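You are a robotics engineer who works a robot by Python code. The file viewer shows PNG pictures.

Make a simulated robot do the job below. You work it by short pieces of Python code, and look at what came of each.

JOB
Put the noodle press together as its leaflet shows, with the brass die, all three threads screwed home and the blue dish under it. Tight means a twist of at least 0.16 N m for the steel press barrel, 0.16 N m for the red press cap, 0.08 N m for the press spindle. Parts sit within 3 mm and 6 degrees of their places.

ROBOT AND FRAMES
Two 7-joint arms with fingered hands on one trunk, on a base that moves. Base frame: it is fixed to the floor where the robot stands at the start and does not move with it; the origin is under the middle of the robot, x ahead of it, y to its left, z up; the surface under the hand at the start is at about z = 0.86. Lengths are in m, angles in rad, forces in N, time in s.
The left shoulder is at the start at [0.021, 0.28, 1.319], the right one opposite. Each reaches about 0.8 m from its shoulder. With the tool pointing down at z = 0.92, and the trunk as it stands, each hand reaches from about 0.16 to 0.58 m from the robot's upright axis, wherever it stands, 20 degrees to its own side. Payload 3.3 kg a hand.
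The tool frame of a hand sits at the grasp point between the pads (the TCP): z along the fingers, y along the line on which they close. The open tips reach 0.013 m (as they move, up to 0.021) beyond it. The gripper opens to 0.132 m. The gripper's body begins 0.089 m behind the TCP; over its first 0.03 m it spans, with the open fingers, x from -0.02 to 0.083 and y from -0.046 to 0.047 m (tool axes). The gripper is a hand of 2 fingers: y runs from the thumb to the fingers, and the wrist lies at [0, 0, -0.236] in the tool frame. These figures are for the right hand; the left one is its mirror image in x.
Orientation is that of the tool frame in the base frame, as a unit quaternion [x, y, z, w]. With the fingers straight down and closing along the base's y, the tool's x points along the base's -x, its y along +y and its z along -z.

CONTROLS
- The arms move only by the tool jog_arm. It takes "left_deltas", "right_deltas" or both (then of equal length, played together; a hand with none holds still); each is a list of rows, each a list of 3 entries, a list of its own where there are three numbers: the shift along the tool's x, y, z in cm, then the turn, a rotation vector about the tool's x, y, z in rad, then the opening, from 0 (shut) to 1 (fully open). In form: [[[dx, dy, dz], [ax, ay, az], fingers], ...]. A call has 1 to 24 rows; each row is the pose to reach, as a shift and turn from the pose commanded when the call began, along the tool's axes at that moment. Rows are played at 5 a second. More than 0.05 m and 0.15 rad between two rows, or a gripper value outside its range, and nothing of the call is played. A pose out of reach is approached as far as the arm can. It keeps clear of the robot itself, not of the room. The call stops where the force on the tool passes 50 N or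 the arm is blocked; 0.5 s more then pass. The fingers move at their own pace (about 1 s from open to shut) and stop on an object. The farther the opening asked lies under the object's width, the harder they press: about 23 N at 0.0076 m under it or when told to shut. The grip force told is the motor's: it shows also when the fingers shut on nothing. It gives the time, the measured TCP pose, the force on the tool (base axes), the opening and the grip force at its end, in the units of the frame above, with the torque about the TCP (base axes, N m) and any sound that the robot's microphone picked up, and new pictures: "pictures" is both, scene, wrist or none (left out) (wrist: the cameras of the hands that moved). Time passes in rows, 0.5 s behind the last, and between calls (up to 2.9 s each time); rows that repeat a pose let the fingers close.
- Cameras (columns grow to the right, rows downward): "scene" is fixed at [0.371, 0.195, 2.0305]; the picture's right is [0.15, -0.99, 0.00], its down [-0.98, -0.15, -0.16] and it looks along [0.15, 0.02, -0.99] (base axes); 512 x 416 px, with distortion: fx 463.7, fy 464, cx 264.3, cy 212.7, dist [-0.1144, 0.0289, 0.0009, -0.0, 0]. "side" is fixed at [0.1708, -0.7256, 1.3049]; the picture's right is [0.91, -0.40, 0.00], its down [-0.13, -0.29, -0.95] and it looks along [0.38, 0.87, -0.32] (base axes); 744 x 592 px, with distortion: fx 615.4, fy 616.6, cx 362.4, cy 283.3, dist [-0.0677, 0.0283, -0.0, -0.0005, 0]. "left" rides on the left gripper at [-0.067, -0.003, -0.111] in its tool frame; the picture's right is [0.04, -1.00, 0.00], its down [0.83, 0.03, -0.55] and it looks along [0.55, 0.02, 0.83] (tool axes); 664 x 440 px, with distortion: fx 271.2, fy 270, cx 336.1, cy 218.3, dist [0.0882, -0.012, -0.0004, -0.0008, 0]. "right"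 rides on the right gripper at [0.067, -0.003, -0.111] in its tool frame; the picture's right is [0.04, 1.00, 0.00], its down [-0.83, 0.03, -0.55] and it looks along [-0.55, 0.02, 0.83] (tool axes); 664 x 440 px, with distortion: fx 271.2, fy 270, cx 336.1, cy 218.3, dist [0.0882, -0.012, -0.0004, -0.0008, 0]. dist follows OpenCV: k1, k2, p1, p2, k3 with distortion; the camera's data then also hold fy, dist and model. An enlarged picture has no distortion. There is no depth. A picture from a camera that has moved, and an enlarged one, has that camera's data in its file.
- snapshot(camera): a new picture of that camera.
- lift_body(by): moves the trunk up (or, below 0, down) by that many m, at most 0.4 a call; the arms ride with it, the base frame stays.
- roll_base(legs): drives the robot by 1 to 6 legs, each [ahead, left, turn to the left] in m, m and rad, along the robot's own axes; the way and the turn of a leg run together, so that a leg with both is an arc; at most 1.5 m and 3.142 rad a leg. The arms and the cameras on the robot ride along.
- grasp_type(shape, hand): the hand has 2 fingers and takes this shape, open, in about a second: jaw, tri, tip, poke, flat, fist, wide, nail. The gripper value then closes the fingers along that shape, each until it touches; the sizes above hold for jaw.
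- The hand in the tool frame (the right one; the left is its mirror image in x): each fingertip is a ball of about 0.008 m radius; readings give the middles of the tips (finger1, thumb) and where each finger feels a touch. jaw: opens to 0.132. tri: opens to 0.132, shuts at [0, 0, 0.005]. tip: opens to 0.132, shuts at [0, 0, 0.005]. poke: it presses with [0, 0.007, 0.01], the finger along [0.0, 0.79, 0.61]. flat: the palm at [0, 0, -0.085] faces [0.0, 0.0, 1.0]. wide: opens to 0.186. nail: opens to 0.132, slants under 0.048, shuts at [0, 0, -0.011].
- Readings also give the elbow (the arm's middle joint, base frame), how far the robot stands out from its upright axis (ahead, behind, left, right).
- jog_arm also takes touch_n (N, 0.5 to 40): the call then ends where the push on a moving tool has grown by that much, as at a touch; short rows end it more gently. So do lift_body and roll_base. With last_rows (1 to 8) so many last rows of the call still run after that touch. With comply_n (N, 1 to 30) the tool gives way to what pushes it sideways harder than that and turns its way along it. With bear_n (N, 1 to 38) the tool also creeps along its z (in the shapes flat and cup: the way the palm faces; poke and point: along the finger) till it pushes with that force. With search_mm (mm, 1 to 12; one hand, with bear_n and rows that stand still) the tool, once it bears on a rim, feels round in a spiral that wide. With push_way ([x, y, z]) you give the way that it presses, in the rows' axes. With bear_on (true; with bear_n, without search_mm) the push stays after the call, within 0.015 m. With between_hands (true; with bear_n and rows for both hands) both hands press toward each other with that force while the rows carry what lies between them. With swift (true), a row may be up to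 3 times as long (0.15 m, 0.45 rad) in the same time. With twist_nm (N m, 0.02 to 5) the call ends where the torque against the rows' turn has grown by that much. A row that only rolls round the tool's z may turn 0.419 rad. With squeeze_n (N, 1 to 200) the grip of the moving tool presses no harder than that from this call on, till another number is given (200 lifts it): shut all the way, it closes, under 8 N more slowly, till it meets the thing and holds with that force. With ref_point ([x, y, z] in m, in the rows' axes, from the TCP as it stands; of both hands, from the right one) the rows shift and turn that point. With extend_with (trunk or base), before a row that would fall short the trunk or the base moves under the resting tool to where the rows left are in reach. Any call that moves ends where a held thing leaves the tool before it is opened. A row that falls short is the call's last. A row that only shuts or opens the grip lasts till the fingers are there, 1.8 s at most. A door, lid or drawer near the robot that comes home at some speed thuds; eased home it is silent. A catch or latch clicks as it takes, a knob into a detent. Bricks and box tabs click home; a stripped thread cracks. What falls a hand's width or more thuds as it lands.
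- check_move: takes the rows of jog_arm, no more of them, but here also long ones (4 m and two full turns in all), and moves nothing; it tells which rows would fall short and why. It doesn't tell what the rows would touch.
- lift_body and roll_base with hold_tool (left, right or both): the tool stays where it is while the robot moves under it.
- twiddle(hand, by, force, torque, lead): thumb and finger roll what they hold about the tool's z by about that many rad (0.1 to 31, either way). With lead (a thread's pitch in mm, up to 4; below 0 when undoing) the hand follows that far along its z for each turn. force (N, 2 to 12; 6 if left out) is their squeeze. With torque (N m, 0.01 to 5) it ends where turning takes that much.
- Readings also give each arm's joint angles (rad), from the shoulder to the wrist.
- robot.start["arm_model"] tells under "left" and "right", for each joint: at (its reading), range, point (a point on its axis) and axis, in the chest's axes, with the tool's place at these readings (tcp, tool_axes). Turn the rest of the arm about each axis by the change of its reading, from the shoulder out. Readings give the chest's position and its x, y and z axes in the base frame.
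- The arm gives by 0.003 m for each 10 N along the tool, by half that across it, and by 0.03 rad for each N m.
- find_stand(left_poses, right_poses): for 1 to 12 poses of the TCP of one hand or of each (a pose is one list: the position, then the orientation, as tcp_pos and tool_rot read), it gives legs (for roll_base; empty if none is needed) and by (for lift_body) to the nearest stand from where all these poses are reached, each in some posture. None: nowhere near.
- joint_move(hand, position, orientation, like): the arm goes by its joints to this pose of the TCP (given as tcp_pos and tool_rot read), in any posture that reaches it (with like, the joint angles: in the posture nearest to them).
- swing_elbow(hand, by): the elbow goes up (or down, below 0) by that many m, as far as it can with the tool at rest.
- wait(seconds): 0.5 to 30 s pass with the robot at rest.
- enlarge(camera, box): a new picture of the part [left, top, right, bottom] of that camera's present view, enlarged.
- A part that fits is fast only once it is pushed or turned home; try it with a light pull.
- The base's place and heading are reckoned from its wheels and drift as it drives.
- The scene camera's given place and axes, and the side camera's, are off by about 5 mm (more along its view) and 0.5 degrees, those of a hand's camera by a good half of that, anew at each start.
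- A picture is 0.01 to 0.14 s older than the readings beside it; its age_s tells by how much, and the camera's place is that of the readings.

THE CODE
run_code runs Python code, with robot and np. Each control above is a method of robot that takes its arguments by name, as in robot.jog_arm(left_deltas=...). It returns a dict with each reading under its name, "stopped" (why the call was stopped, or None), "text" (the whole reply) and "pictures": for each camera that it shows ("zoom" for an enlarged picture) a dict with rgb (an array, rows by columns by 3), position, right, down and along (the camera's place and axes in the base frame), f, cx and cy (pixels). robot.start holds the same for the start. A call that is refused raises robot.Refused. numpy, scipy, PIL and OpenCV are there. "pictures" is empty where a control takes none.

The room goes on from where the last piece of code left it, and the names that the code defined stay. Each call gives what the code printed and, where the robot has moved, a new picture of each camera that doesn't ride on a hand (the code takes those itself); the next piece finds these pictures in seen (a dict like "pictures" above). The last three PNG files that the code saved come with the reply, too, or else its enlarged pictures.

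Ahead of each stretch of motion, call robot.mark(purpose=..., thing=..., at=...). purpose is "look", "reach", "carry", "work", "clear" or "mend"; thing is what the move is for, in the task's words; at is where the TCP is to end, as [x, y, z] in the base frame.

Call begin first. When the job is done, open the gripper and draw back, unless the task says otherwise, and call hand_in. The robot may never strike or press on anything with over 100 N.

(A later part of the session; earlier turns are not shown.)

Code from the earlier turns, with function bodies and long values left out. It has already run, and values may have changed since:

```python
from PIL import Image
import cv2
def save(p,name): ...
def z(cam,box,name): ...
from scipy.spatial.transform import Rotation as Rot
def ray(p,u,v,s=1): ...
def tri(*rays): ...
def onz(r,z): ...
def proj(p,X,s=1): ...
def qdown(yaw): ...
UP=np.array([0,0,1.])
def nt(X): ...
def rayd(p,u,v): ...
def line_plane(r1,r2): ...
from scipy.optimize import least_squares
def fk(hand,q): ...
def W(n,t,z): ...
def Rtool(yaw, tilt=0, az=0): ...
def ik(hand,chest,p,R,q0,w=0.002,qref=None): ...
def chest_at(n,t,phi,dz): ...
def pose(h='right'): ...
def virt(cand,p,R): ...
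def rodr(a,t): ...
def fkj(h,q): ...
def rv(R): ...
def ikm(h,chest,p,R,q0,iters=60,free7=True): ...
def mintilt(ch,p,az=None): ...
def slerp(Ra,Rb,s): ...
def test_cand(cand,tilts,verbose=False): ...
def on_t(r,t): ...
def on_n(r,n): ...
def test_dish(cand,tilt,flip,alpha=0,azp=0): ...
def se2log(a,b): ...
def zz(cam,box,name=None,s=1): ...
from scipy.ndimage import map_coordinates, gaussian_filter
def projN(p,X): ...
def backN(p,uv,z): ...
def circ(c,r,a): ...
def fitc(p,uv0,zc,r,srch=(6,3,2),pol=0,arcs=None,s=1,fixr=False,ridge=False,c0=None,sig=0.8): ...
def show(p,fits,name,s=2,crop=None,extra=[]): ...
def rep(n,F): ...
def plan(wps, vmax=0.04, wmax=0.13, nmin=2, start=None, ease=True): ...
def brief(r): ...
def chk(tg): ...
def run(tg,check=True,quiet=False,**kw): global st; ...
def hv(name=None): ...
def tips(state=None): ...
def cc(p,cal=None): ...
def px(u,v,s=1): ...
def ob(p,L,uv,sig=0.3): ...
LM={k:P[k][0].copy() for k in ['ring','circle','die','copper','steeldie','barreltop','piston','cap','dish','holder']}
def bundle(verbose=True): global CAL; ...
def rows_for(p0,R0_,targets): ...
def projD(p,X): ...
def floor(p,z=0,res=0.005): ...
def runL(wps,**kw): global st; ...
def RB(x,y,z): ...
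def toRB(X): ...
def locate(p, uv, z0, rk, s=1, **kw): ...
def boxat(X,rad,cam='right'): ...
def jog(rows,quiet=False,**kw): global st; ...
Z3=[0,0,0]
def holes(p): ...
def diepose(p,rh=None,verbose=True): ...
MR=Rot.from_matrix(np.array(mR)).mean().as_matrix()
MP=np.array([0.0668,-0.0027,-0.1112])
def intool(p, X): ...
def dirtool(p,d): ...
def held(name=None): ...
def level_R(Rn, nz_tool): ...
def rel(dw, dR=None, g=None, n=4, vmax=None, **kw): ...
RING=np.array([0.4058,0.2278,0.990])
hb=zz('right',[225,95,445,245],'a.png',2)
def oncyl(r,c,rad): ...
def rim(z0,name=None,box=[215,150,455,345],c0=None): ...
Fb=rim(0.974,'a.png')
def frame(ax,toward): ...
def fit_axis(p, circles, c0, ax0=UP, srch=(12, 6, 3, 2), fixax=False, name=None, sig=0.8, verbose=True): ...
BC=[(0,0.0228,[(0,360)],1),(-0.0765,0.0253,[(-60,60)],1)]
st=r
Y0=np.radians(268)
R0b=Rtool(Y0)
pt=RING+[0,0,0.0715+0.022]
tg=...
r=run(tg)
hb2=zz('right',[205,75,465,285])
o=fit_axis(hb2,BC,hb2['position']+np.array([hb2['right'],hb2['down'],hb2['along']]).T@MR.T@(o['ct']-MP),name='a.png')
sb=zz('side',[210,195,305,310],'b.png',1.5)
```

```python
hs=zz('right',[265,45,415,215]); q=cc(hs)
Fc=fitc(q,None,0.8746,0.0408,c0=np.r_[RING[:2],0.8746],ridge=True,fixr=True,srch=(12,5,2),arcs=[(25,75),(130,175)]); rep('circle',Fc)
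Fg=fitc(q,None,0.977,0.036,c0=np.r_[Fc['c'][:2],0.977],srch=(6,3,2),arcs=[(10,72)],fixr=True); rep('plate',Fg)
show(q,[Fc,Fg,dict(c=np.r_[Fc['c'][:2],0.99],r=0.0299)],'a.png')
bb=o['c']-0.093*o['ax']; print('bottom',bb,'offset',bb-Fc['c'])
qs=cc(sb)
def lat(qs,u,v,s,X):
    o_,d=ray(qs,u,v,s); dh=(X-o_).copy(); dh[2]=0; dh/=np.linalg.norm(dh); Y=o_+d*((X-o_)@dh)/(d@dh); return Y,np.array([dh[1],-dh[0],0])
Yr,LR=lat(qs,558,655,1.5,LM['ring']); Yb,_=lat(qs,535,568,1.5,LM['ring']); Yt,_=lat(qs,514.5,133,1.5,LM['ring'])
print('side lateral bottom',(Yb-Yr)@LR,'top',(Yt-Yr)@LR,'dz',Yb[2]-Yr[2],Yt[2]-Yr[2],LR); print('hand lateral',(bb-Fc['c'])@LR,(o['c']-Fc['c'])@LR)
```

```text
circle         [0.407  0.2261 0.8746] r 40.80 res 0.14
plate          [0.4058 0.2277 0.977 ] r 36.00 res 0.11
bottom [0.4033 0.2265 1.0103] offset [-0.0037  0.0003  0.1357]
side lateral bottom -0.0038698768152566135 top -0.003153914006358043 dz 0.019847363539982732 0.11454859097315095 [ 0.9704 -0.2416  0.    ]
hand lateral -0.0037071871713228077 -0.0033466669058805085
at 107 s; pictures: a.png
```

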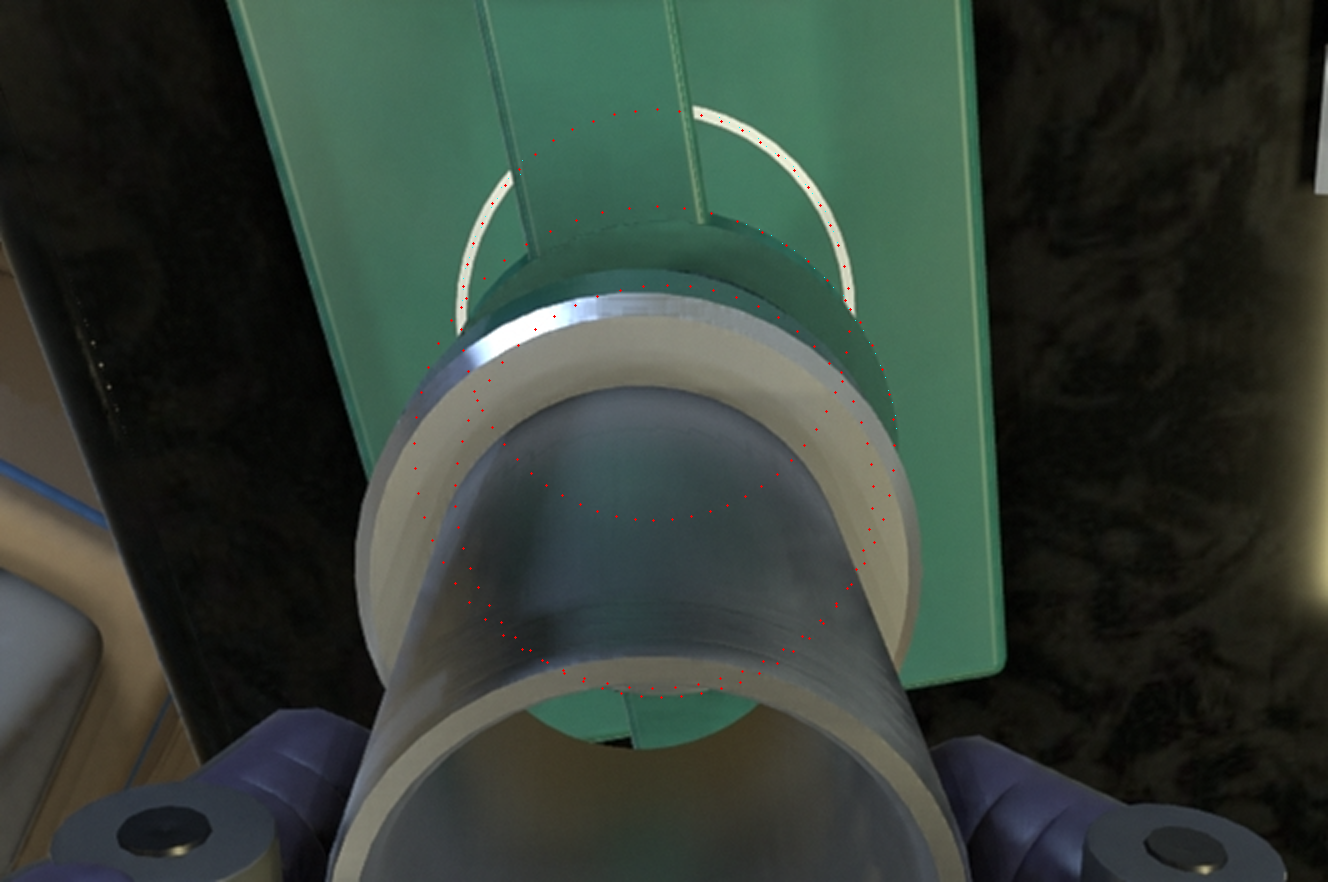

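```python
def rel_about(pivot,dw,dR,**kw):
    pp,RR=pose(); Q=Rot.from_rotvec(dR).as_matrix(); return rel(pivot+Q@(pp-pivot)+np.array(dw)-pp,dR=dR,**kw)
def camX(p,Xt):
    return p['position']+np.array([p['right'],p['down'],p['along']]).T@MR.T@(Xt-MP)
def camD(p,dt):
    return np.array([p['right'],p['down'],p['along']]).T@MR.T@dt
r=rel_about(bb,[0.0036,-0.0001,-0.015],np.cross(o['ax'],UP),n=5)
def barrel_look(o,arcs=[(25,75),(130,175)]):
    hb2=zz('right',[205,45,465,285]); o=fit_axis(hb2,BC,camX(hb2,o['ct']),ax0=camD(hb2,o['at']))
    hs=zz('right',[265,45,415,215]); q=cc(hs)
    Fc=fitc(q,None,0.8746,0.0408,c0=np.r_[RING[:2],0.8746],ridge=True,fixr=True,srch=(12,5,2),arcs=arcs)
    show(q,[Fc,dict(c=np.r_[Fc['c'][:2],0.99],r=0.0299)],'a.png')
    bb=o['c']-0.093*o['ax']; print('bottom',bb,'offset',bb-Fc['c']); return o,bb,Fc
o,bb,Fc=barrel_look(o); sb=zz('side',[220,240,300,310],'b.png',1.5)
```

```text
t 108.8 stopped: None | tcp [0.4082 0.2268 1.0674] nt [0.4424 0.1494] z-axis [ 0.0073  0.0126 -0.9999] yaw -91.9
   F [0.1, 0.7, -4.3] M [0.0, -0.03, 0.02] w 0.0446 grip 16.0 q [1.88, 0.346, -2.103, 1.318, -1.216, 0.368, -2.683] elbow [ 0.4046 -0.0595  1.421 ]
    right_fingertips: [[0.0004, 0.0312, 0.0048], [-0.0001, -0.0299, 0.0041]]
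    right_touch: [[0.0006, 0.0256, 0.0049], [0.0008, -0.0246, 0.0046]]
    right joints allow a turn about the tool's z of: [5.76, -0.524]
{'c': array([0.4076, 0.2268, 1.0873]), 'ax': array([0.0027, 0.0229, 0.9997]), 'res': np.float64(0.20122013230210384), 'ct': array([ 0.0024, -0.0004, -0.0208]), 'at': array([ 0.0348,  0.0098, -0.9994])}
bottom [0.4073 0.2246 0.9943] offset [ 0.0006 -0.0013  0.1197]
at 109 s; pictures: scene, side, a.png, b.png
```

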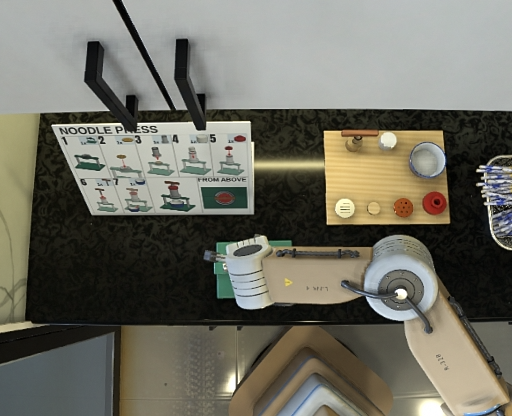

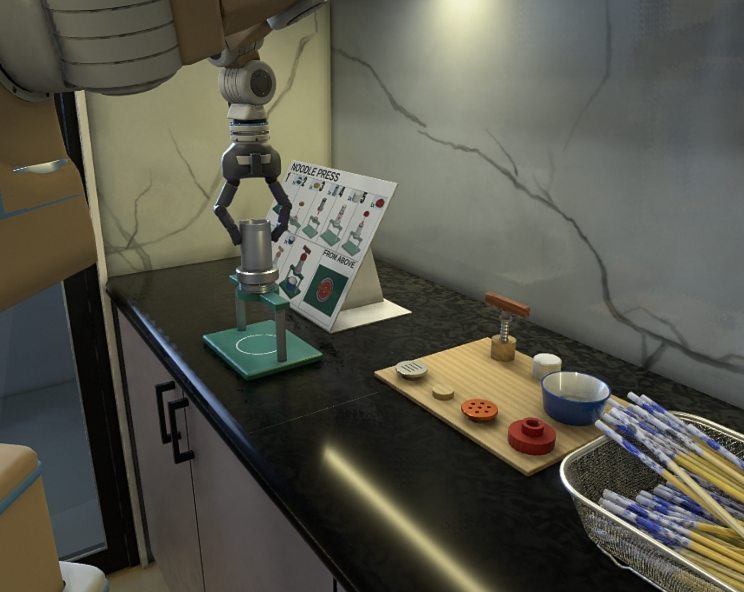

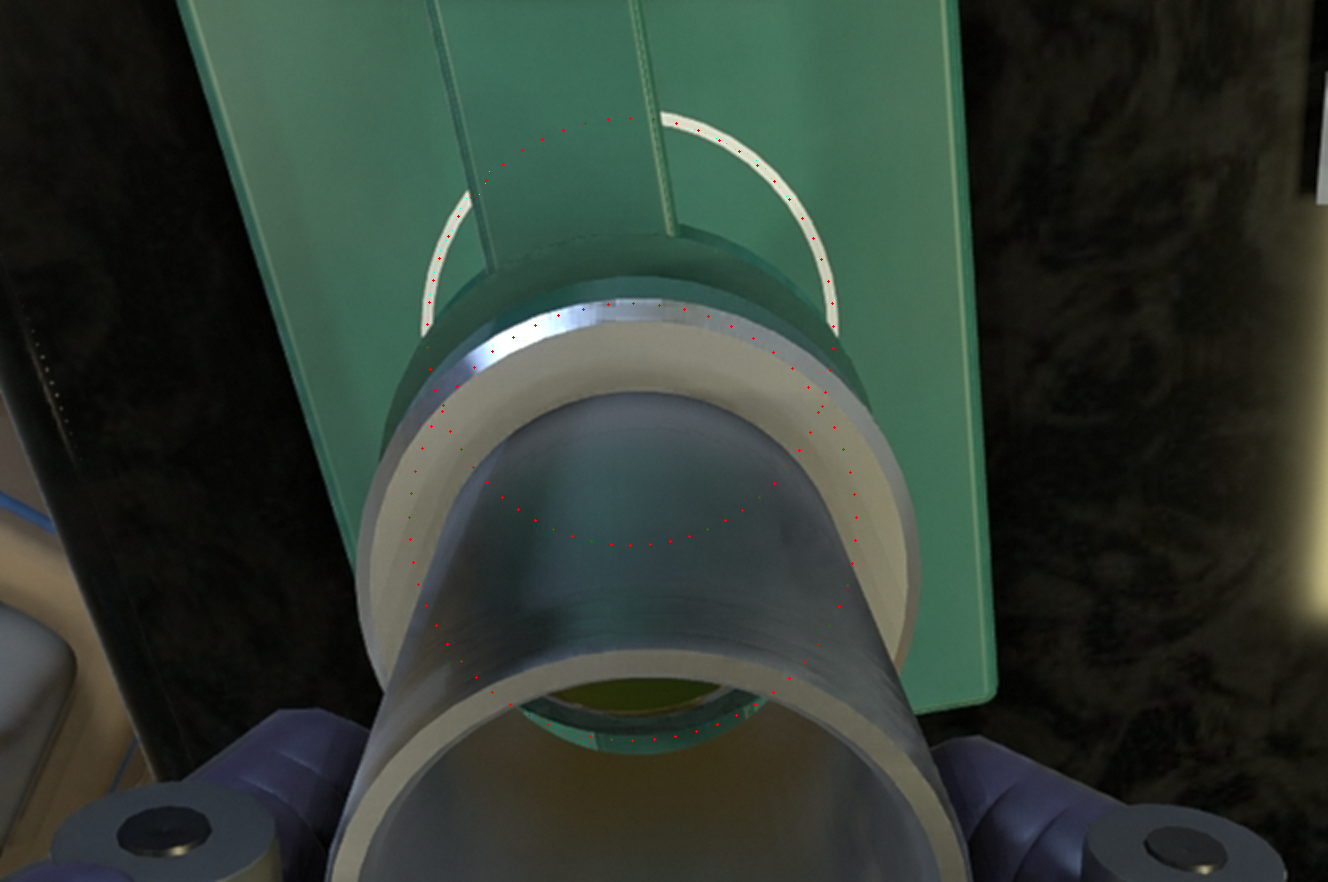

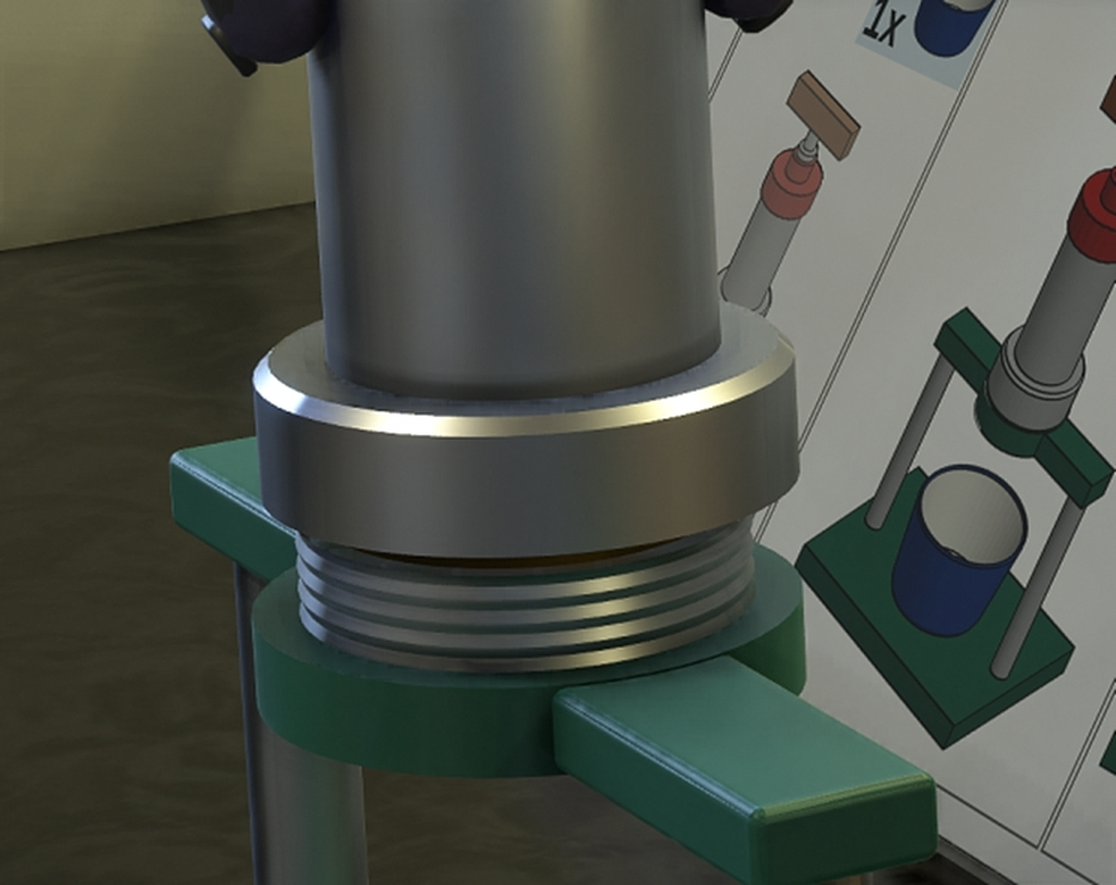

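```python
r=rel([-0.0007,0.0008,-0.016],dR=np.array([-0.010,0,0]),n=10,touch_n=4)
o,bb,Fc=barrel_look(o); sb=zz('side',[220,240,300,310],'b.png',1.5)
```

```text
t 110.7 stopped: stopped in row 7 (right hand): the force on the tool changed by as much as was asked; the commanded pose now lies on the row's line, as far along as the tool got | tcp [0.408  0.2251 1.06  ] nt [0.4419 0.1478] z-axis [ 0.0073  0.0126 -0.9999] yaw -91.9
   F [-1.0, -0.1, -3.4] M [-0.03, 0.02, 0.0] w 0.0446 grip 16.2 q [1.864, 0.346, -2.107, 1.316, -1.204, 0.356, -2.679] elbow [ 0.4072 -0.0588  1.4189]
    right_fingertips: [[-0.0004, 0.0297, 0.0053], [0.0, -0.0302, 0.0052]]
    right_touch: [[0.0014, 0.0263, 0.0044], [0.0008, -0.025, 0.0055]]
    right joints allow a turn about the tool's z of: [5.76, -0.524]
    stopped in row 7 (right hand): the force on the tool changed by as much as was asked; the commanded pose now lies on the row's line, as far along as the tool got
code61:19: RuntimeWarning: invalid value encountered in sqrt
  A=np.array(ax0,float) if fixax else np.array([x[3],x[4],np.sqrt(1-x[3]**2-x[4]**2)]); return x[:3],A
{'c': array([0.4062, 0.2251, 1.0808]), 'ax': array([-0.0005, -0.0049,  1.    ]), 'res': np.float64(0.20751357038696763), 'ct': array([ 0.0017, -0.0009, -0.0209]), 'at': array([ 0.0072,  0.0071, -1.    ])}
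bottom [0.4062 0.2256 0.9878] offset [-0.0002  0.0002  0.1132]
at 111 s; pictures: scene, side, a.png, b.png
```

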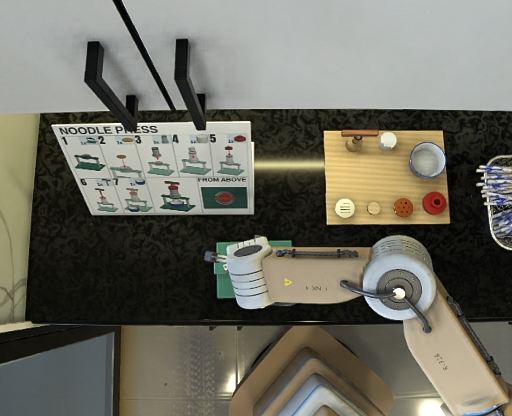

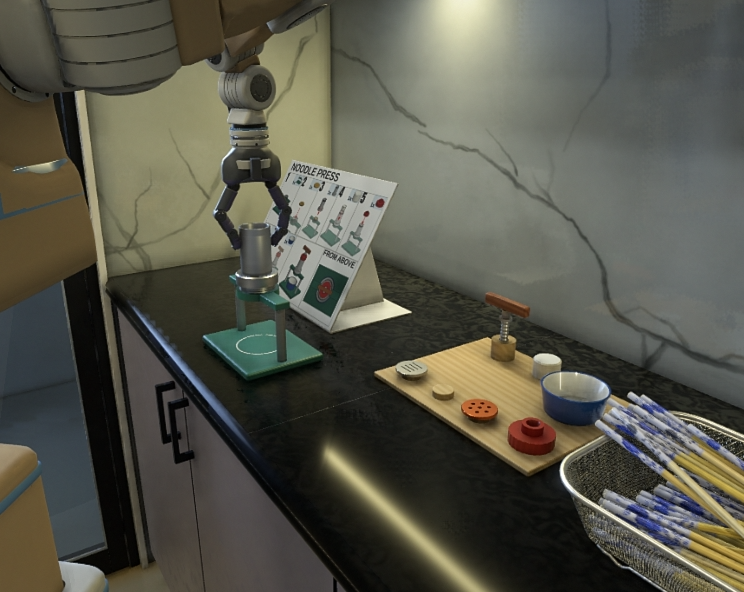

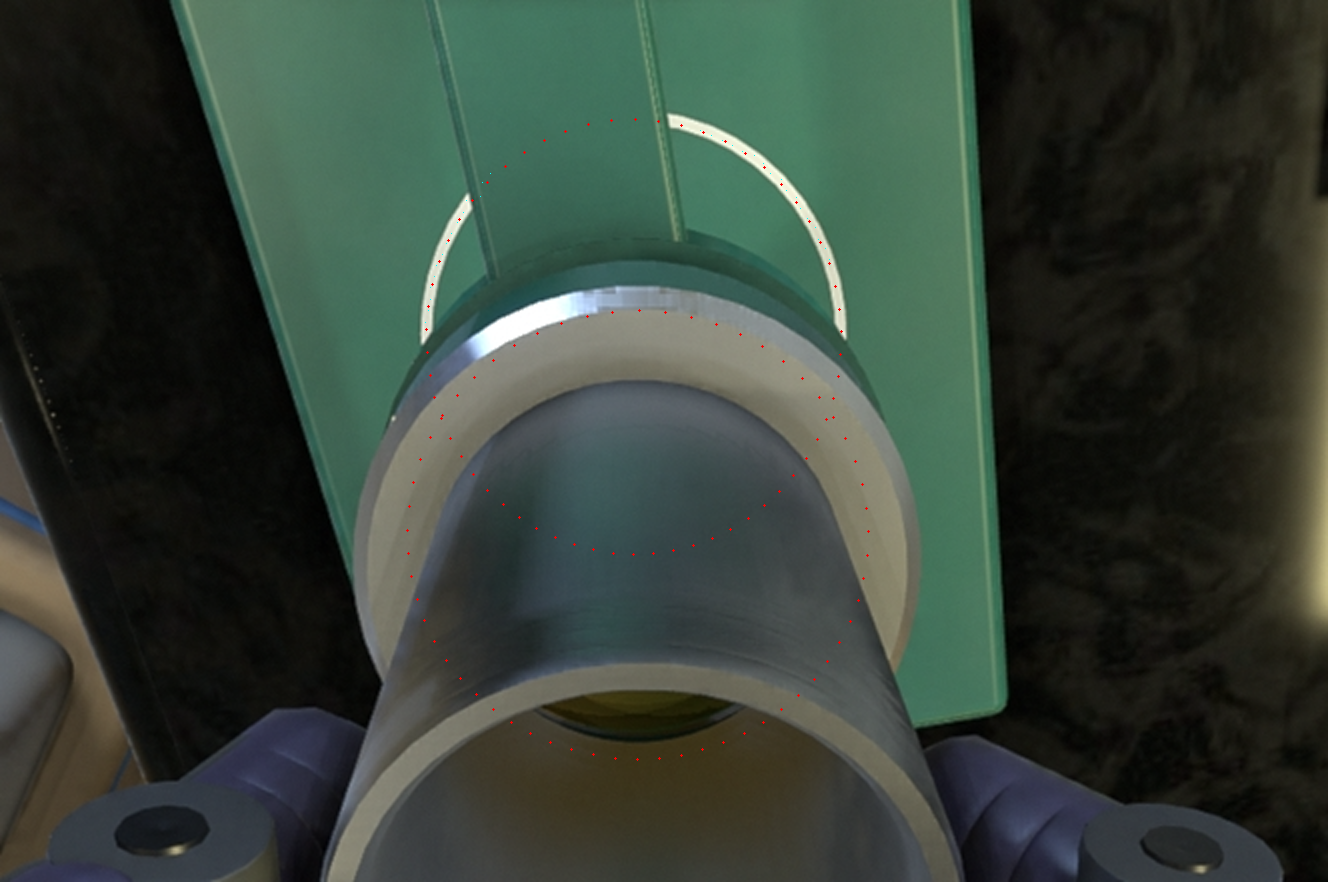

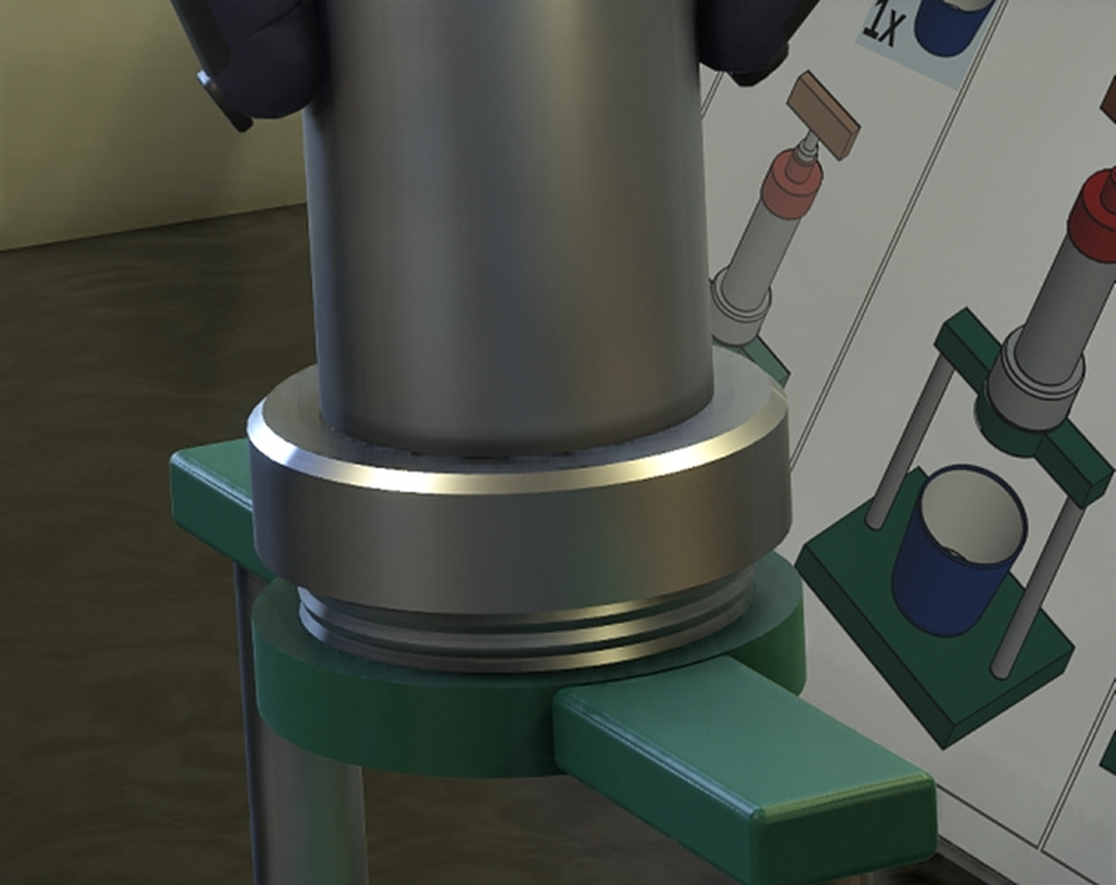

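```python
robot.mark(purpose='work',thing='steel press barrel',at=list(pose()[0]-[0,0,0.009]))
r=jog([(Z3,Z3,0)]*6,bear_n=4)
o,bb,Fc=barrel_look(o); sb=zz('side',[220,240,300,310],'b.png',1.5)
```

```text
t 112.1 stopped: None | tcp [0.408  0.2251 1.0597] nt [0.4419 0.1478] z-axis [ 0.0073  0.0126 -0.9999] yaw -91.9
   F [-0.6, -1.0, -0.5] M [0.0, 0.01, 0.0] w 0.0446 grip 16.2 q [1.862, 0.346, -2.107, 1.314, -1.204, 0.356, -2.681] elbow [ 0.4072 -0.0588  1.4189]
    right_mean force: [-1.06, -1.74, -0.94]
    right_fingertips: [[-0.0004, 0.0297, 0.0053], [0.0007, -0.0299, 0.004]]
    right_touch: [[0.0013, 0.026, 0.0051], [0.0011, -0.0249, 0.0046]]
    right joints allow a turn about the tool's z of: [5.76, -0.524]
{'c': array([0.4061, 0.2251, 1.0808]), 'ax': array([-0.0007, -0.005 ,  1.    ]), 'res': np.float64(0.19001335194571156), 'ct': array([ 0.0016, -0.0008, -0.0212]), 'at': array([ 0.0075,  0.0069, -1.    ])}
bottom [0.4062 0.2256 0.9878] offset [-0.0001 -0.0004  0.1132]
at 112 s; pictures: scene, side, a.png, b.png
```

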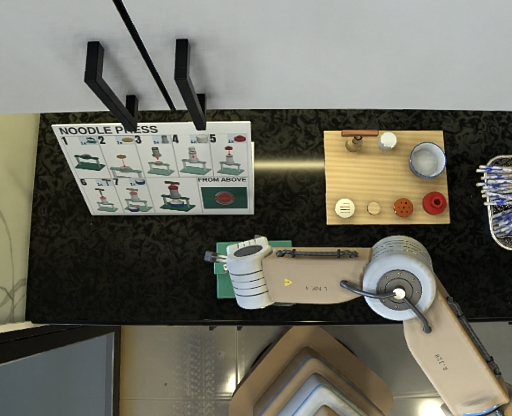

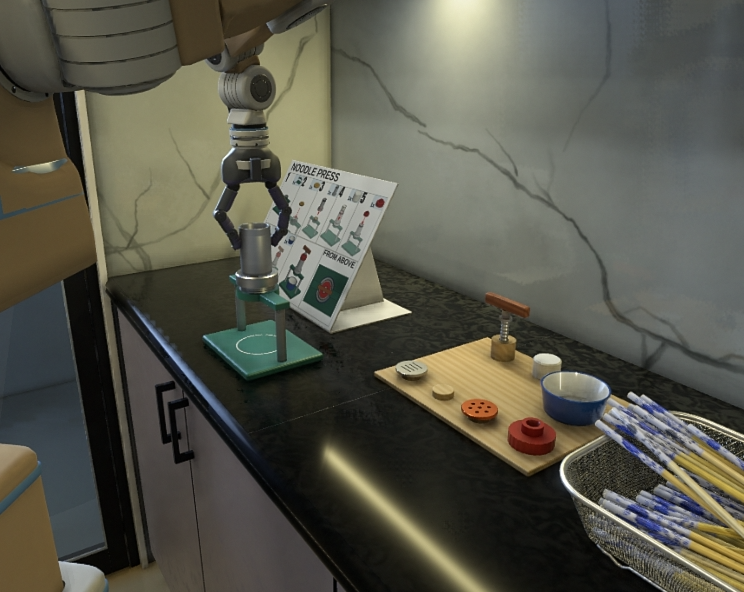

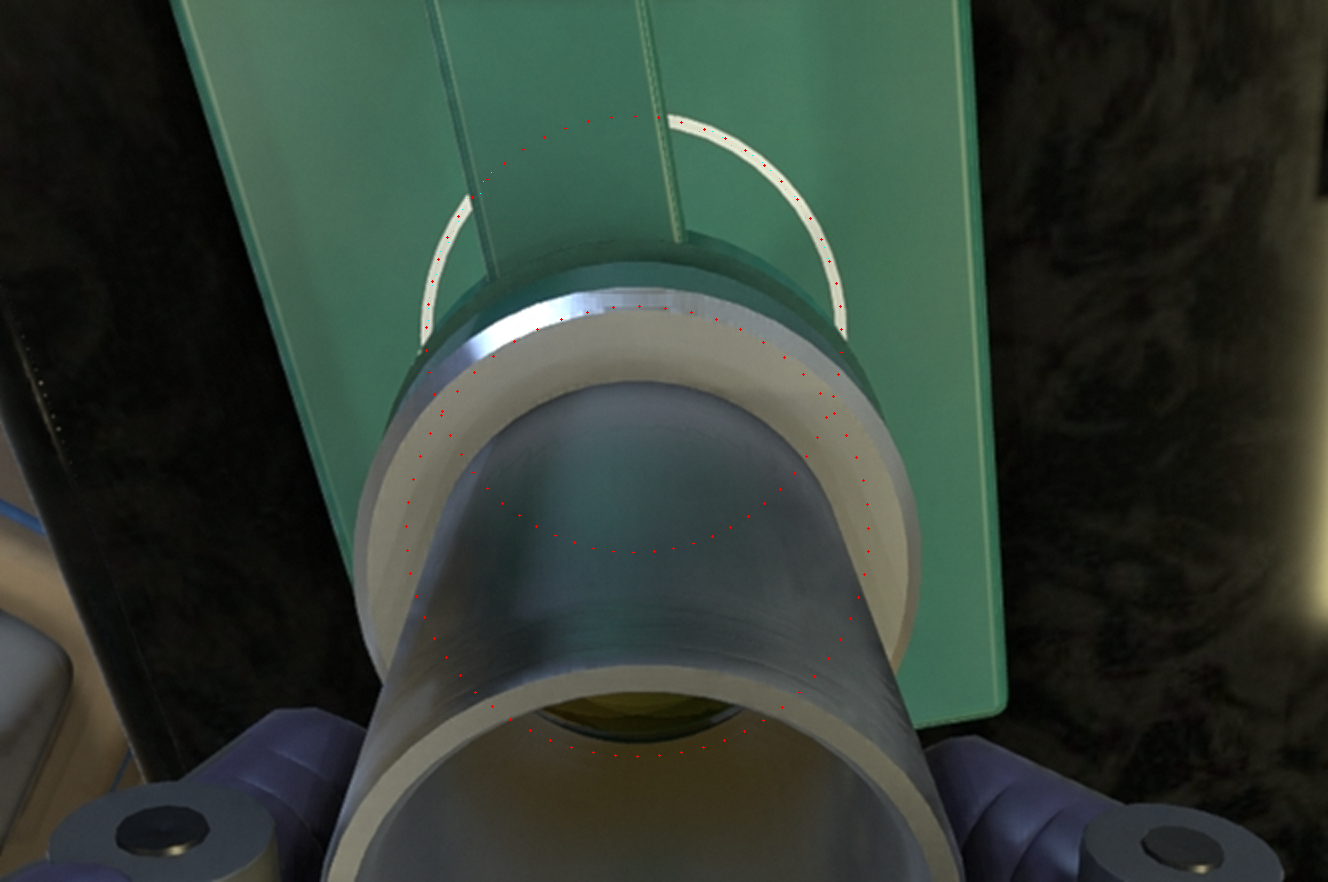

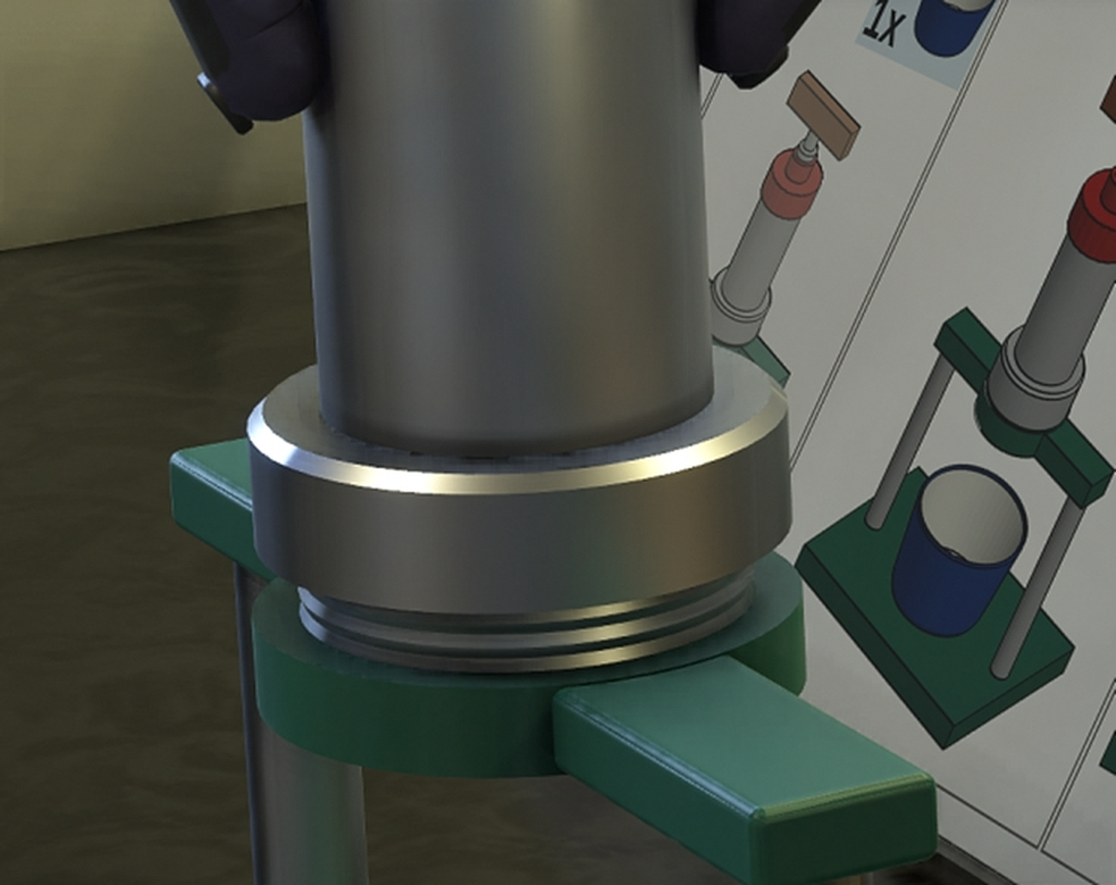

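```python
def turn(ang,step=0.2,ref=None,g=0.0,**kw):
    n=int(np.ceil(abs(ang)/step)); a=np.linspace(0,ang,n+1)[1:]
    if ref is not None: kw['ref_point']=[float(x) for x in ref]
    return jog([(Z3,[0,0,x],g) for x in a],**kw)
try:
    r=turn(2.8,0.2,ref=[0.0012,-0.0003,0],bear_n=6,twist_nm=0.2)
except robot.Refused as e:
    print(e); r=turn(2.8,0.14,ref=[0.0012,-0.0003,0],bear_n=6,twist_nm=0.2)
sb=zz('side',[220,240,300,310],'b.png',1.5)
hb2=zz('right',[205,45,465,285]); o=fit_axis(hb2,BC,camX(hb2,o['ct']),ax0=camD(hb2,o['at']),name='a.png')
```

```text
t 115.4 stopped: None | tcp [0.4065 0.2295 1.0575] nt [0.4413 0.1523] z-axis [ 0.0079  0.0141 -0.9999] yaw 107.2
   F [-1.9, 4.5, 1.0] M [0.02, 0.08, 0.04] w 0.0445 grip 16.0 q [1.682, 0.377, -1.731, 1.187, -1.48, 0.126, -0.037] elbow [ 0.4115 -0.0564  1.3769]
    right_fingertips: [[-0.0004, 0.0297, 0.0053], [0.0006, -0.0312, 0.0052]]
    right_touch: [[0.0008, 0.0252, 0.0061], [0.0004, -0.0255, 0.0039]]
    right joints allow a turn about the tool's z of: [2.967, -3.316]
{'c': array([0.4097, 0.2294, 1.0784]), 'ax': array([-0.0017,  0.0027,  1.    ]), 'res': np.float64(0.19964511021884526), 'ct': array([ 0.0009, -0.0016, -0.0215]), 'at': array([-0.0167, -0.0138, -0.9998])}
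at 115 s; pictures: scene, side, b.png, a.png
```

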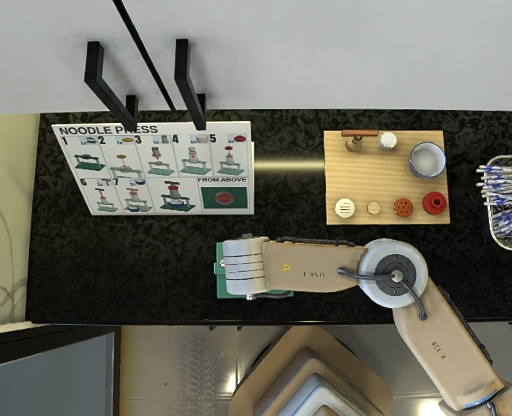

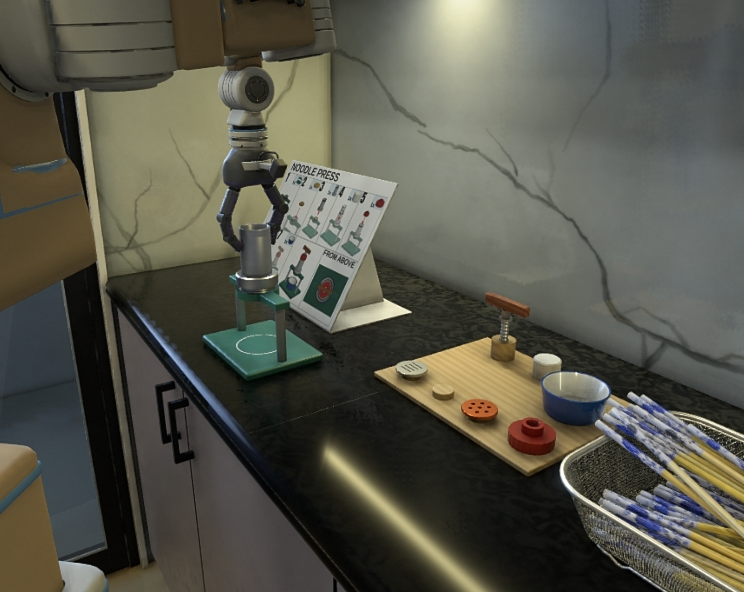

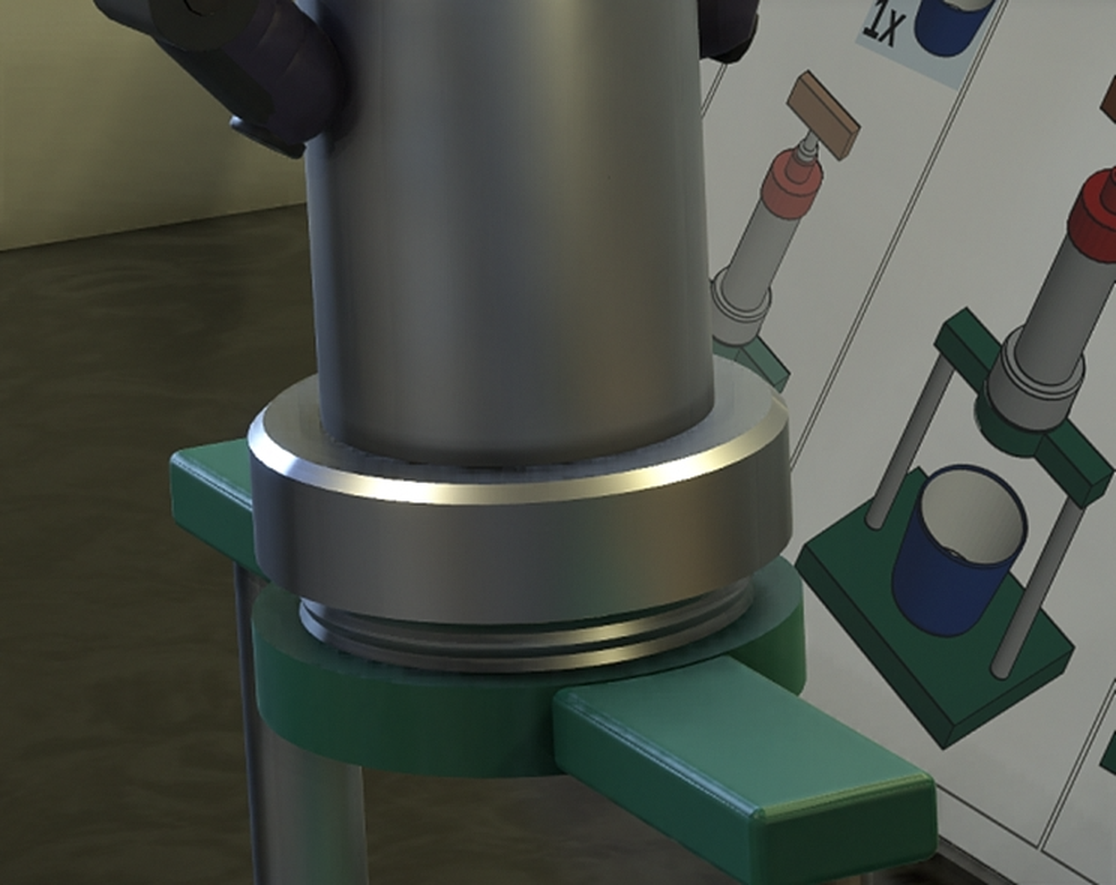

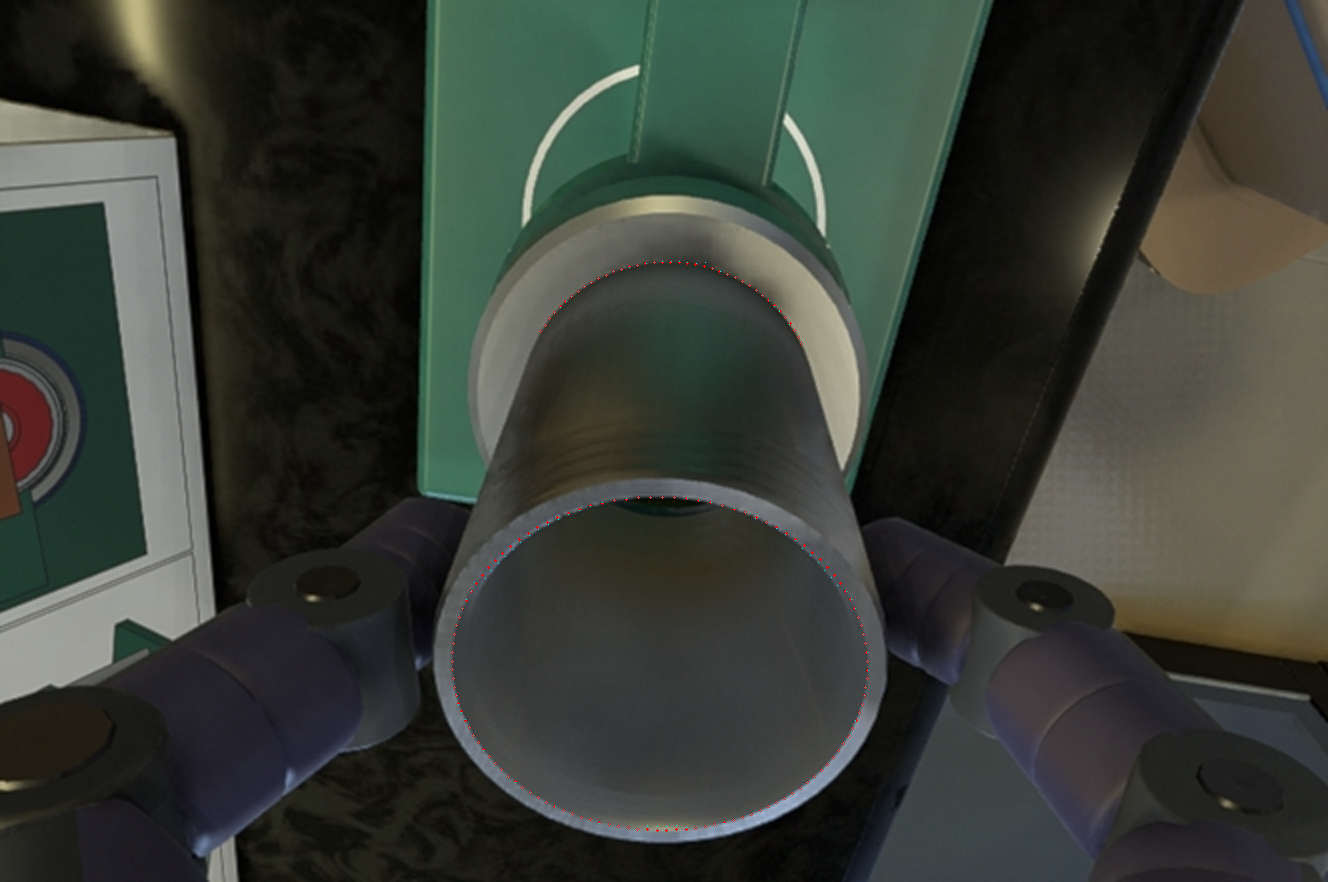

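```python
def screw(ang,step=0.2,ref=None,g=0.0,fix=True,kf=0.00018,**kw):
    # roll about the part's axis; on the way, yield to the side load and bring the tool upright
    pp,RR=pose(); Fw=np.array(st.get('right_mean force') or st['right_force']); Fw[2]=0
    sh=RR.T@(Fw*kf) if fix and np.linalg.norm(Fw)>1.5 else np.zeros(3); sh[2]=0
    tl=RR.T@np.cross(RR[:,2],-UP) if fix else np.zeros(3)
    if np.linalg.norm(tl)<0.008: tl=np.zeros(3)
    if np.linalg.norm(tl)>0 or np.linalg.norm(sh)>0: step=min(step,0.14)
    n=int(np.ceil(abs(ang)/step)); a=np.linspace(0,ang,n+1)[1:]; rows=[]
    for i,x in enumerate(a):
        s=min(1,(i+1)/3); v=(Rot.from_rotvec(tl*s*0.8)*Rot.from_rotvec([0,0,x])).as_rotvec()
        if v[2]*x<0: v=v/np.linalg.norm(v)*(np.linalg.norm(v)-2*np.pi)
        rows.append((sh*s*100,v,g))
    if ref is not None: kw['ref_point']=[float(x) for x in ref]
    return jog(rows,**kw)
r=screw(2.8,ref=[0.001,-0.0005,0],bear_n=6,twist_nm=0.2)
sb=zz('side',[220,240,300,310],'b.png',1.5)
```

```text
t 120.0 stopped: None | tcp [0.4094 0.2249 1.056 ] nt [0.4433 0.1473] z-axis [ 0.0036 -0.0063 -1.    ] yaw -53.0
   F [0.8, -3.4, 1.5] M [-0.05, 0.05, 0.07] w 0.0443 grip 15.7 q [1.686, 0.356, -1.756, 1.141, -1.487, 0.152, 2.735] elbow [ 0.4123 -0.0516  1.3774]
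    right_fingertips: [[-0.0004, 0.0297, 0.0053], [0.0006, -0.0312, 0.0052]]
    right_touch: [[0.0007, 0.0249, 0.0047], [0.0009, -0.0255, 0.0043]]
    right joints allow a turn about the tool's z of: [0.175, -6.109]
at 120 s; pictures: scene, side, b.png
```

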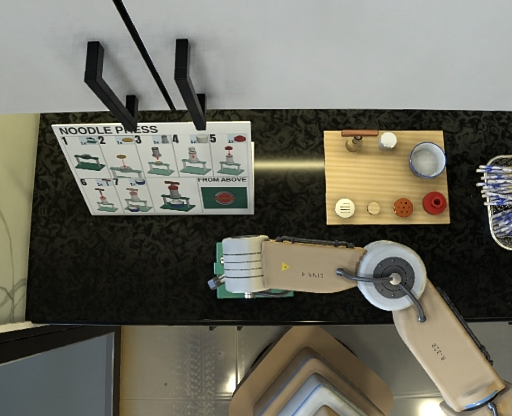

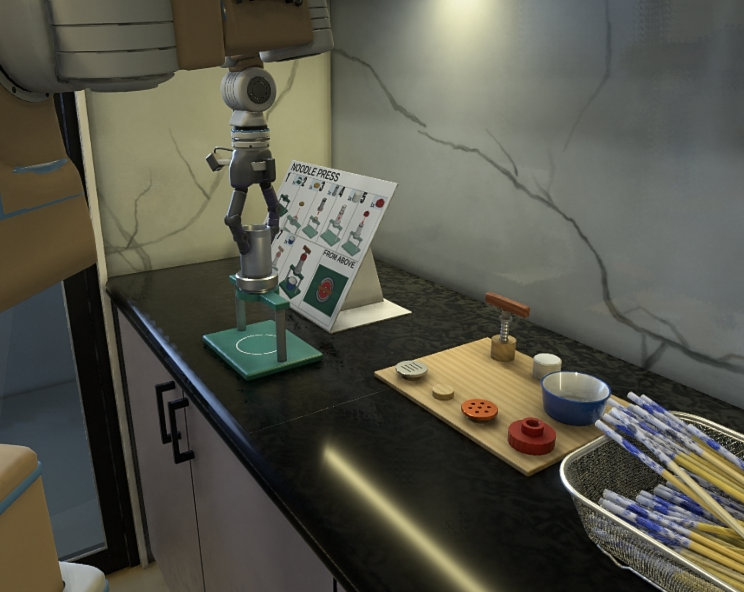

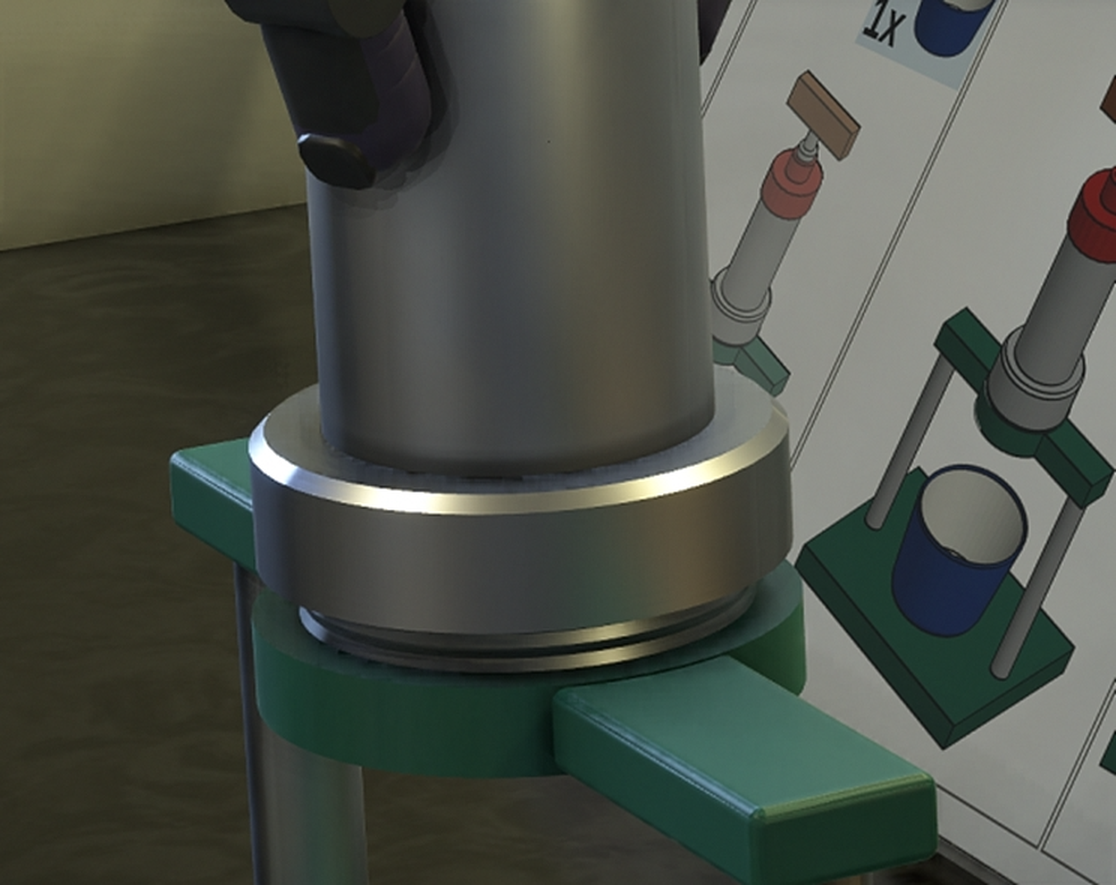

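```python
def unwind(ang,gopen,sh=Z3):
    n=int(np.ceil(ang/0.41)); a=np.linspace(0,-ang,n+1)[1:]
    return jog([(sh,Z3,gopen)]+[(sh,[0,0,x],gopen) for x in a])
r=unwind(5.7,0.48)
hb2=zz('right',[205,45,465,285]); o=fit_axis(hb2,BC,camX(hb2,np.array([0.001,-0.001,-0.0215])),name='a.png')
```

```text
t 125.1 stopped: None | tcp [0.4073 0.2273 1.0539] nt [0.4416 0.15  ] z-axis [ 0.003  -0.0056 -1.    ] yaw -86.3
   F [-0.3, 0.7, -0.3] M [-0.01, 0.0, -0.01] w 0.0636 grip 0.0 q [1.923, 0.276, -2.302, 1.314, -1.035, 0.478, -2.709] elbow [ 0.3965 -0.0481  1.4305]
    right_fingertips: [[-0.0002, 0.0397, 0.0043], [-0.0003, -0.0411, 0.0049]]
    right joints allow a turn about the tool's z of: [5.934, -0.349]
{'c': array([0.4065, 0.2261, 1.079 ]), 'ax': array([ 0.0006, -0.0034,  1.    ]), 'res': np.float64(0.19502920976526966), 'ct': array([-0.0009, -0.0012, -0.0233]), 'at': array([-0.0101,  0.0008, -0.9999])}
at 125 s; pictures: scene, side, a.png
```

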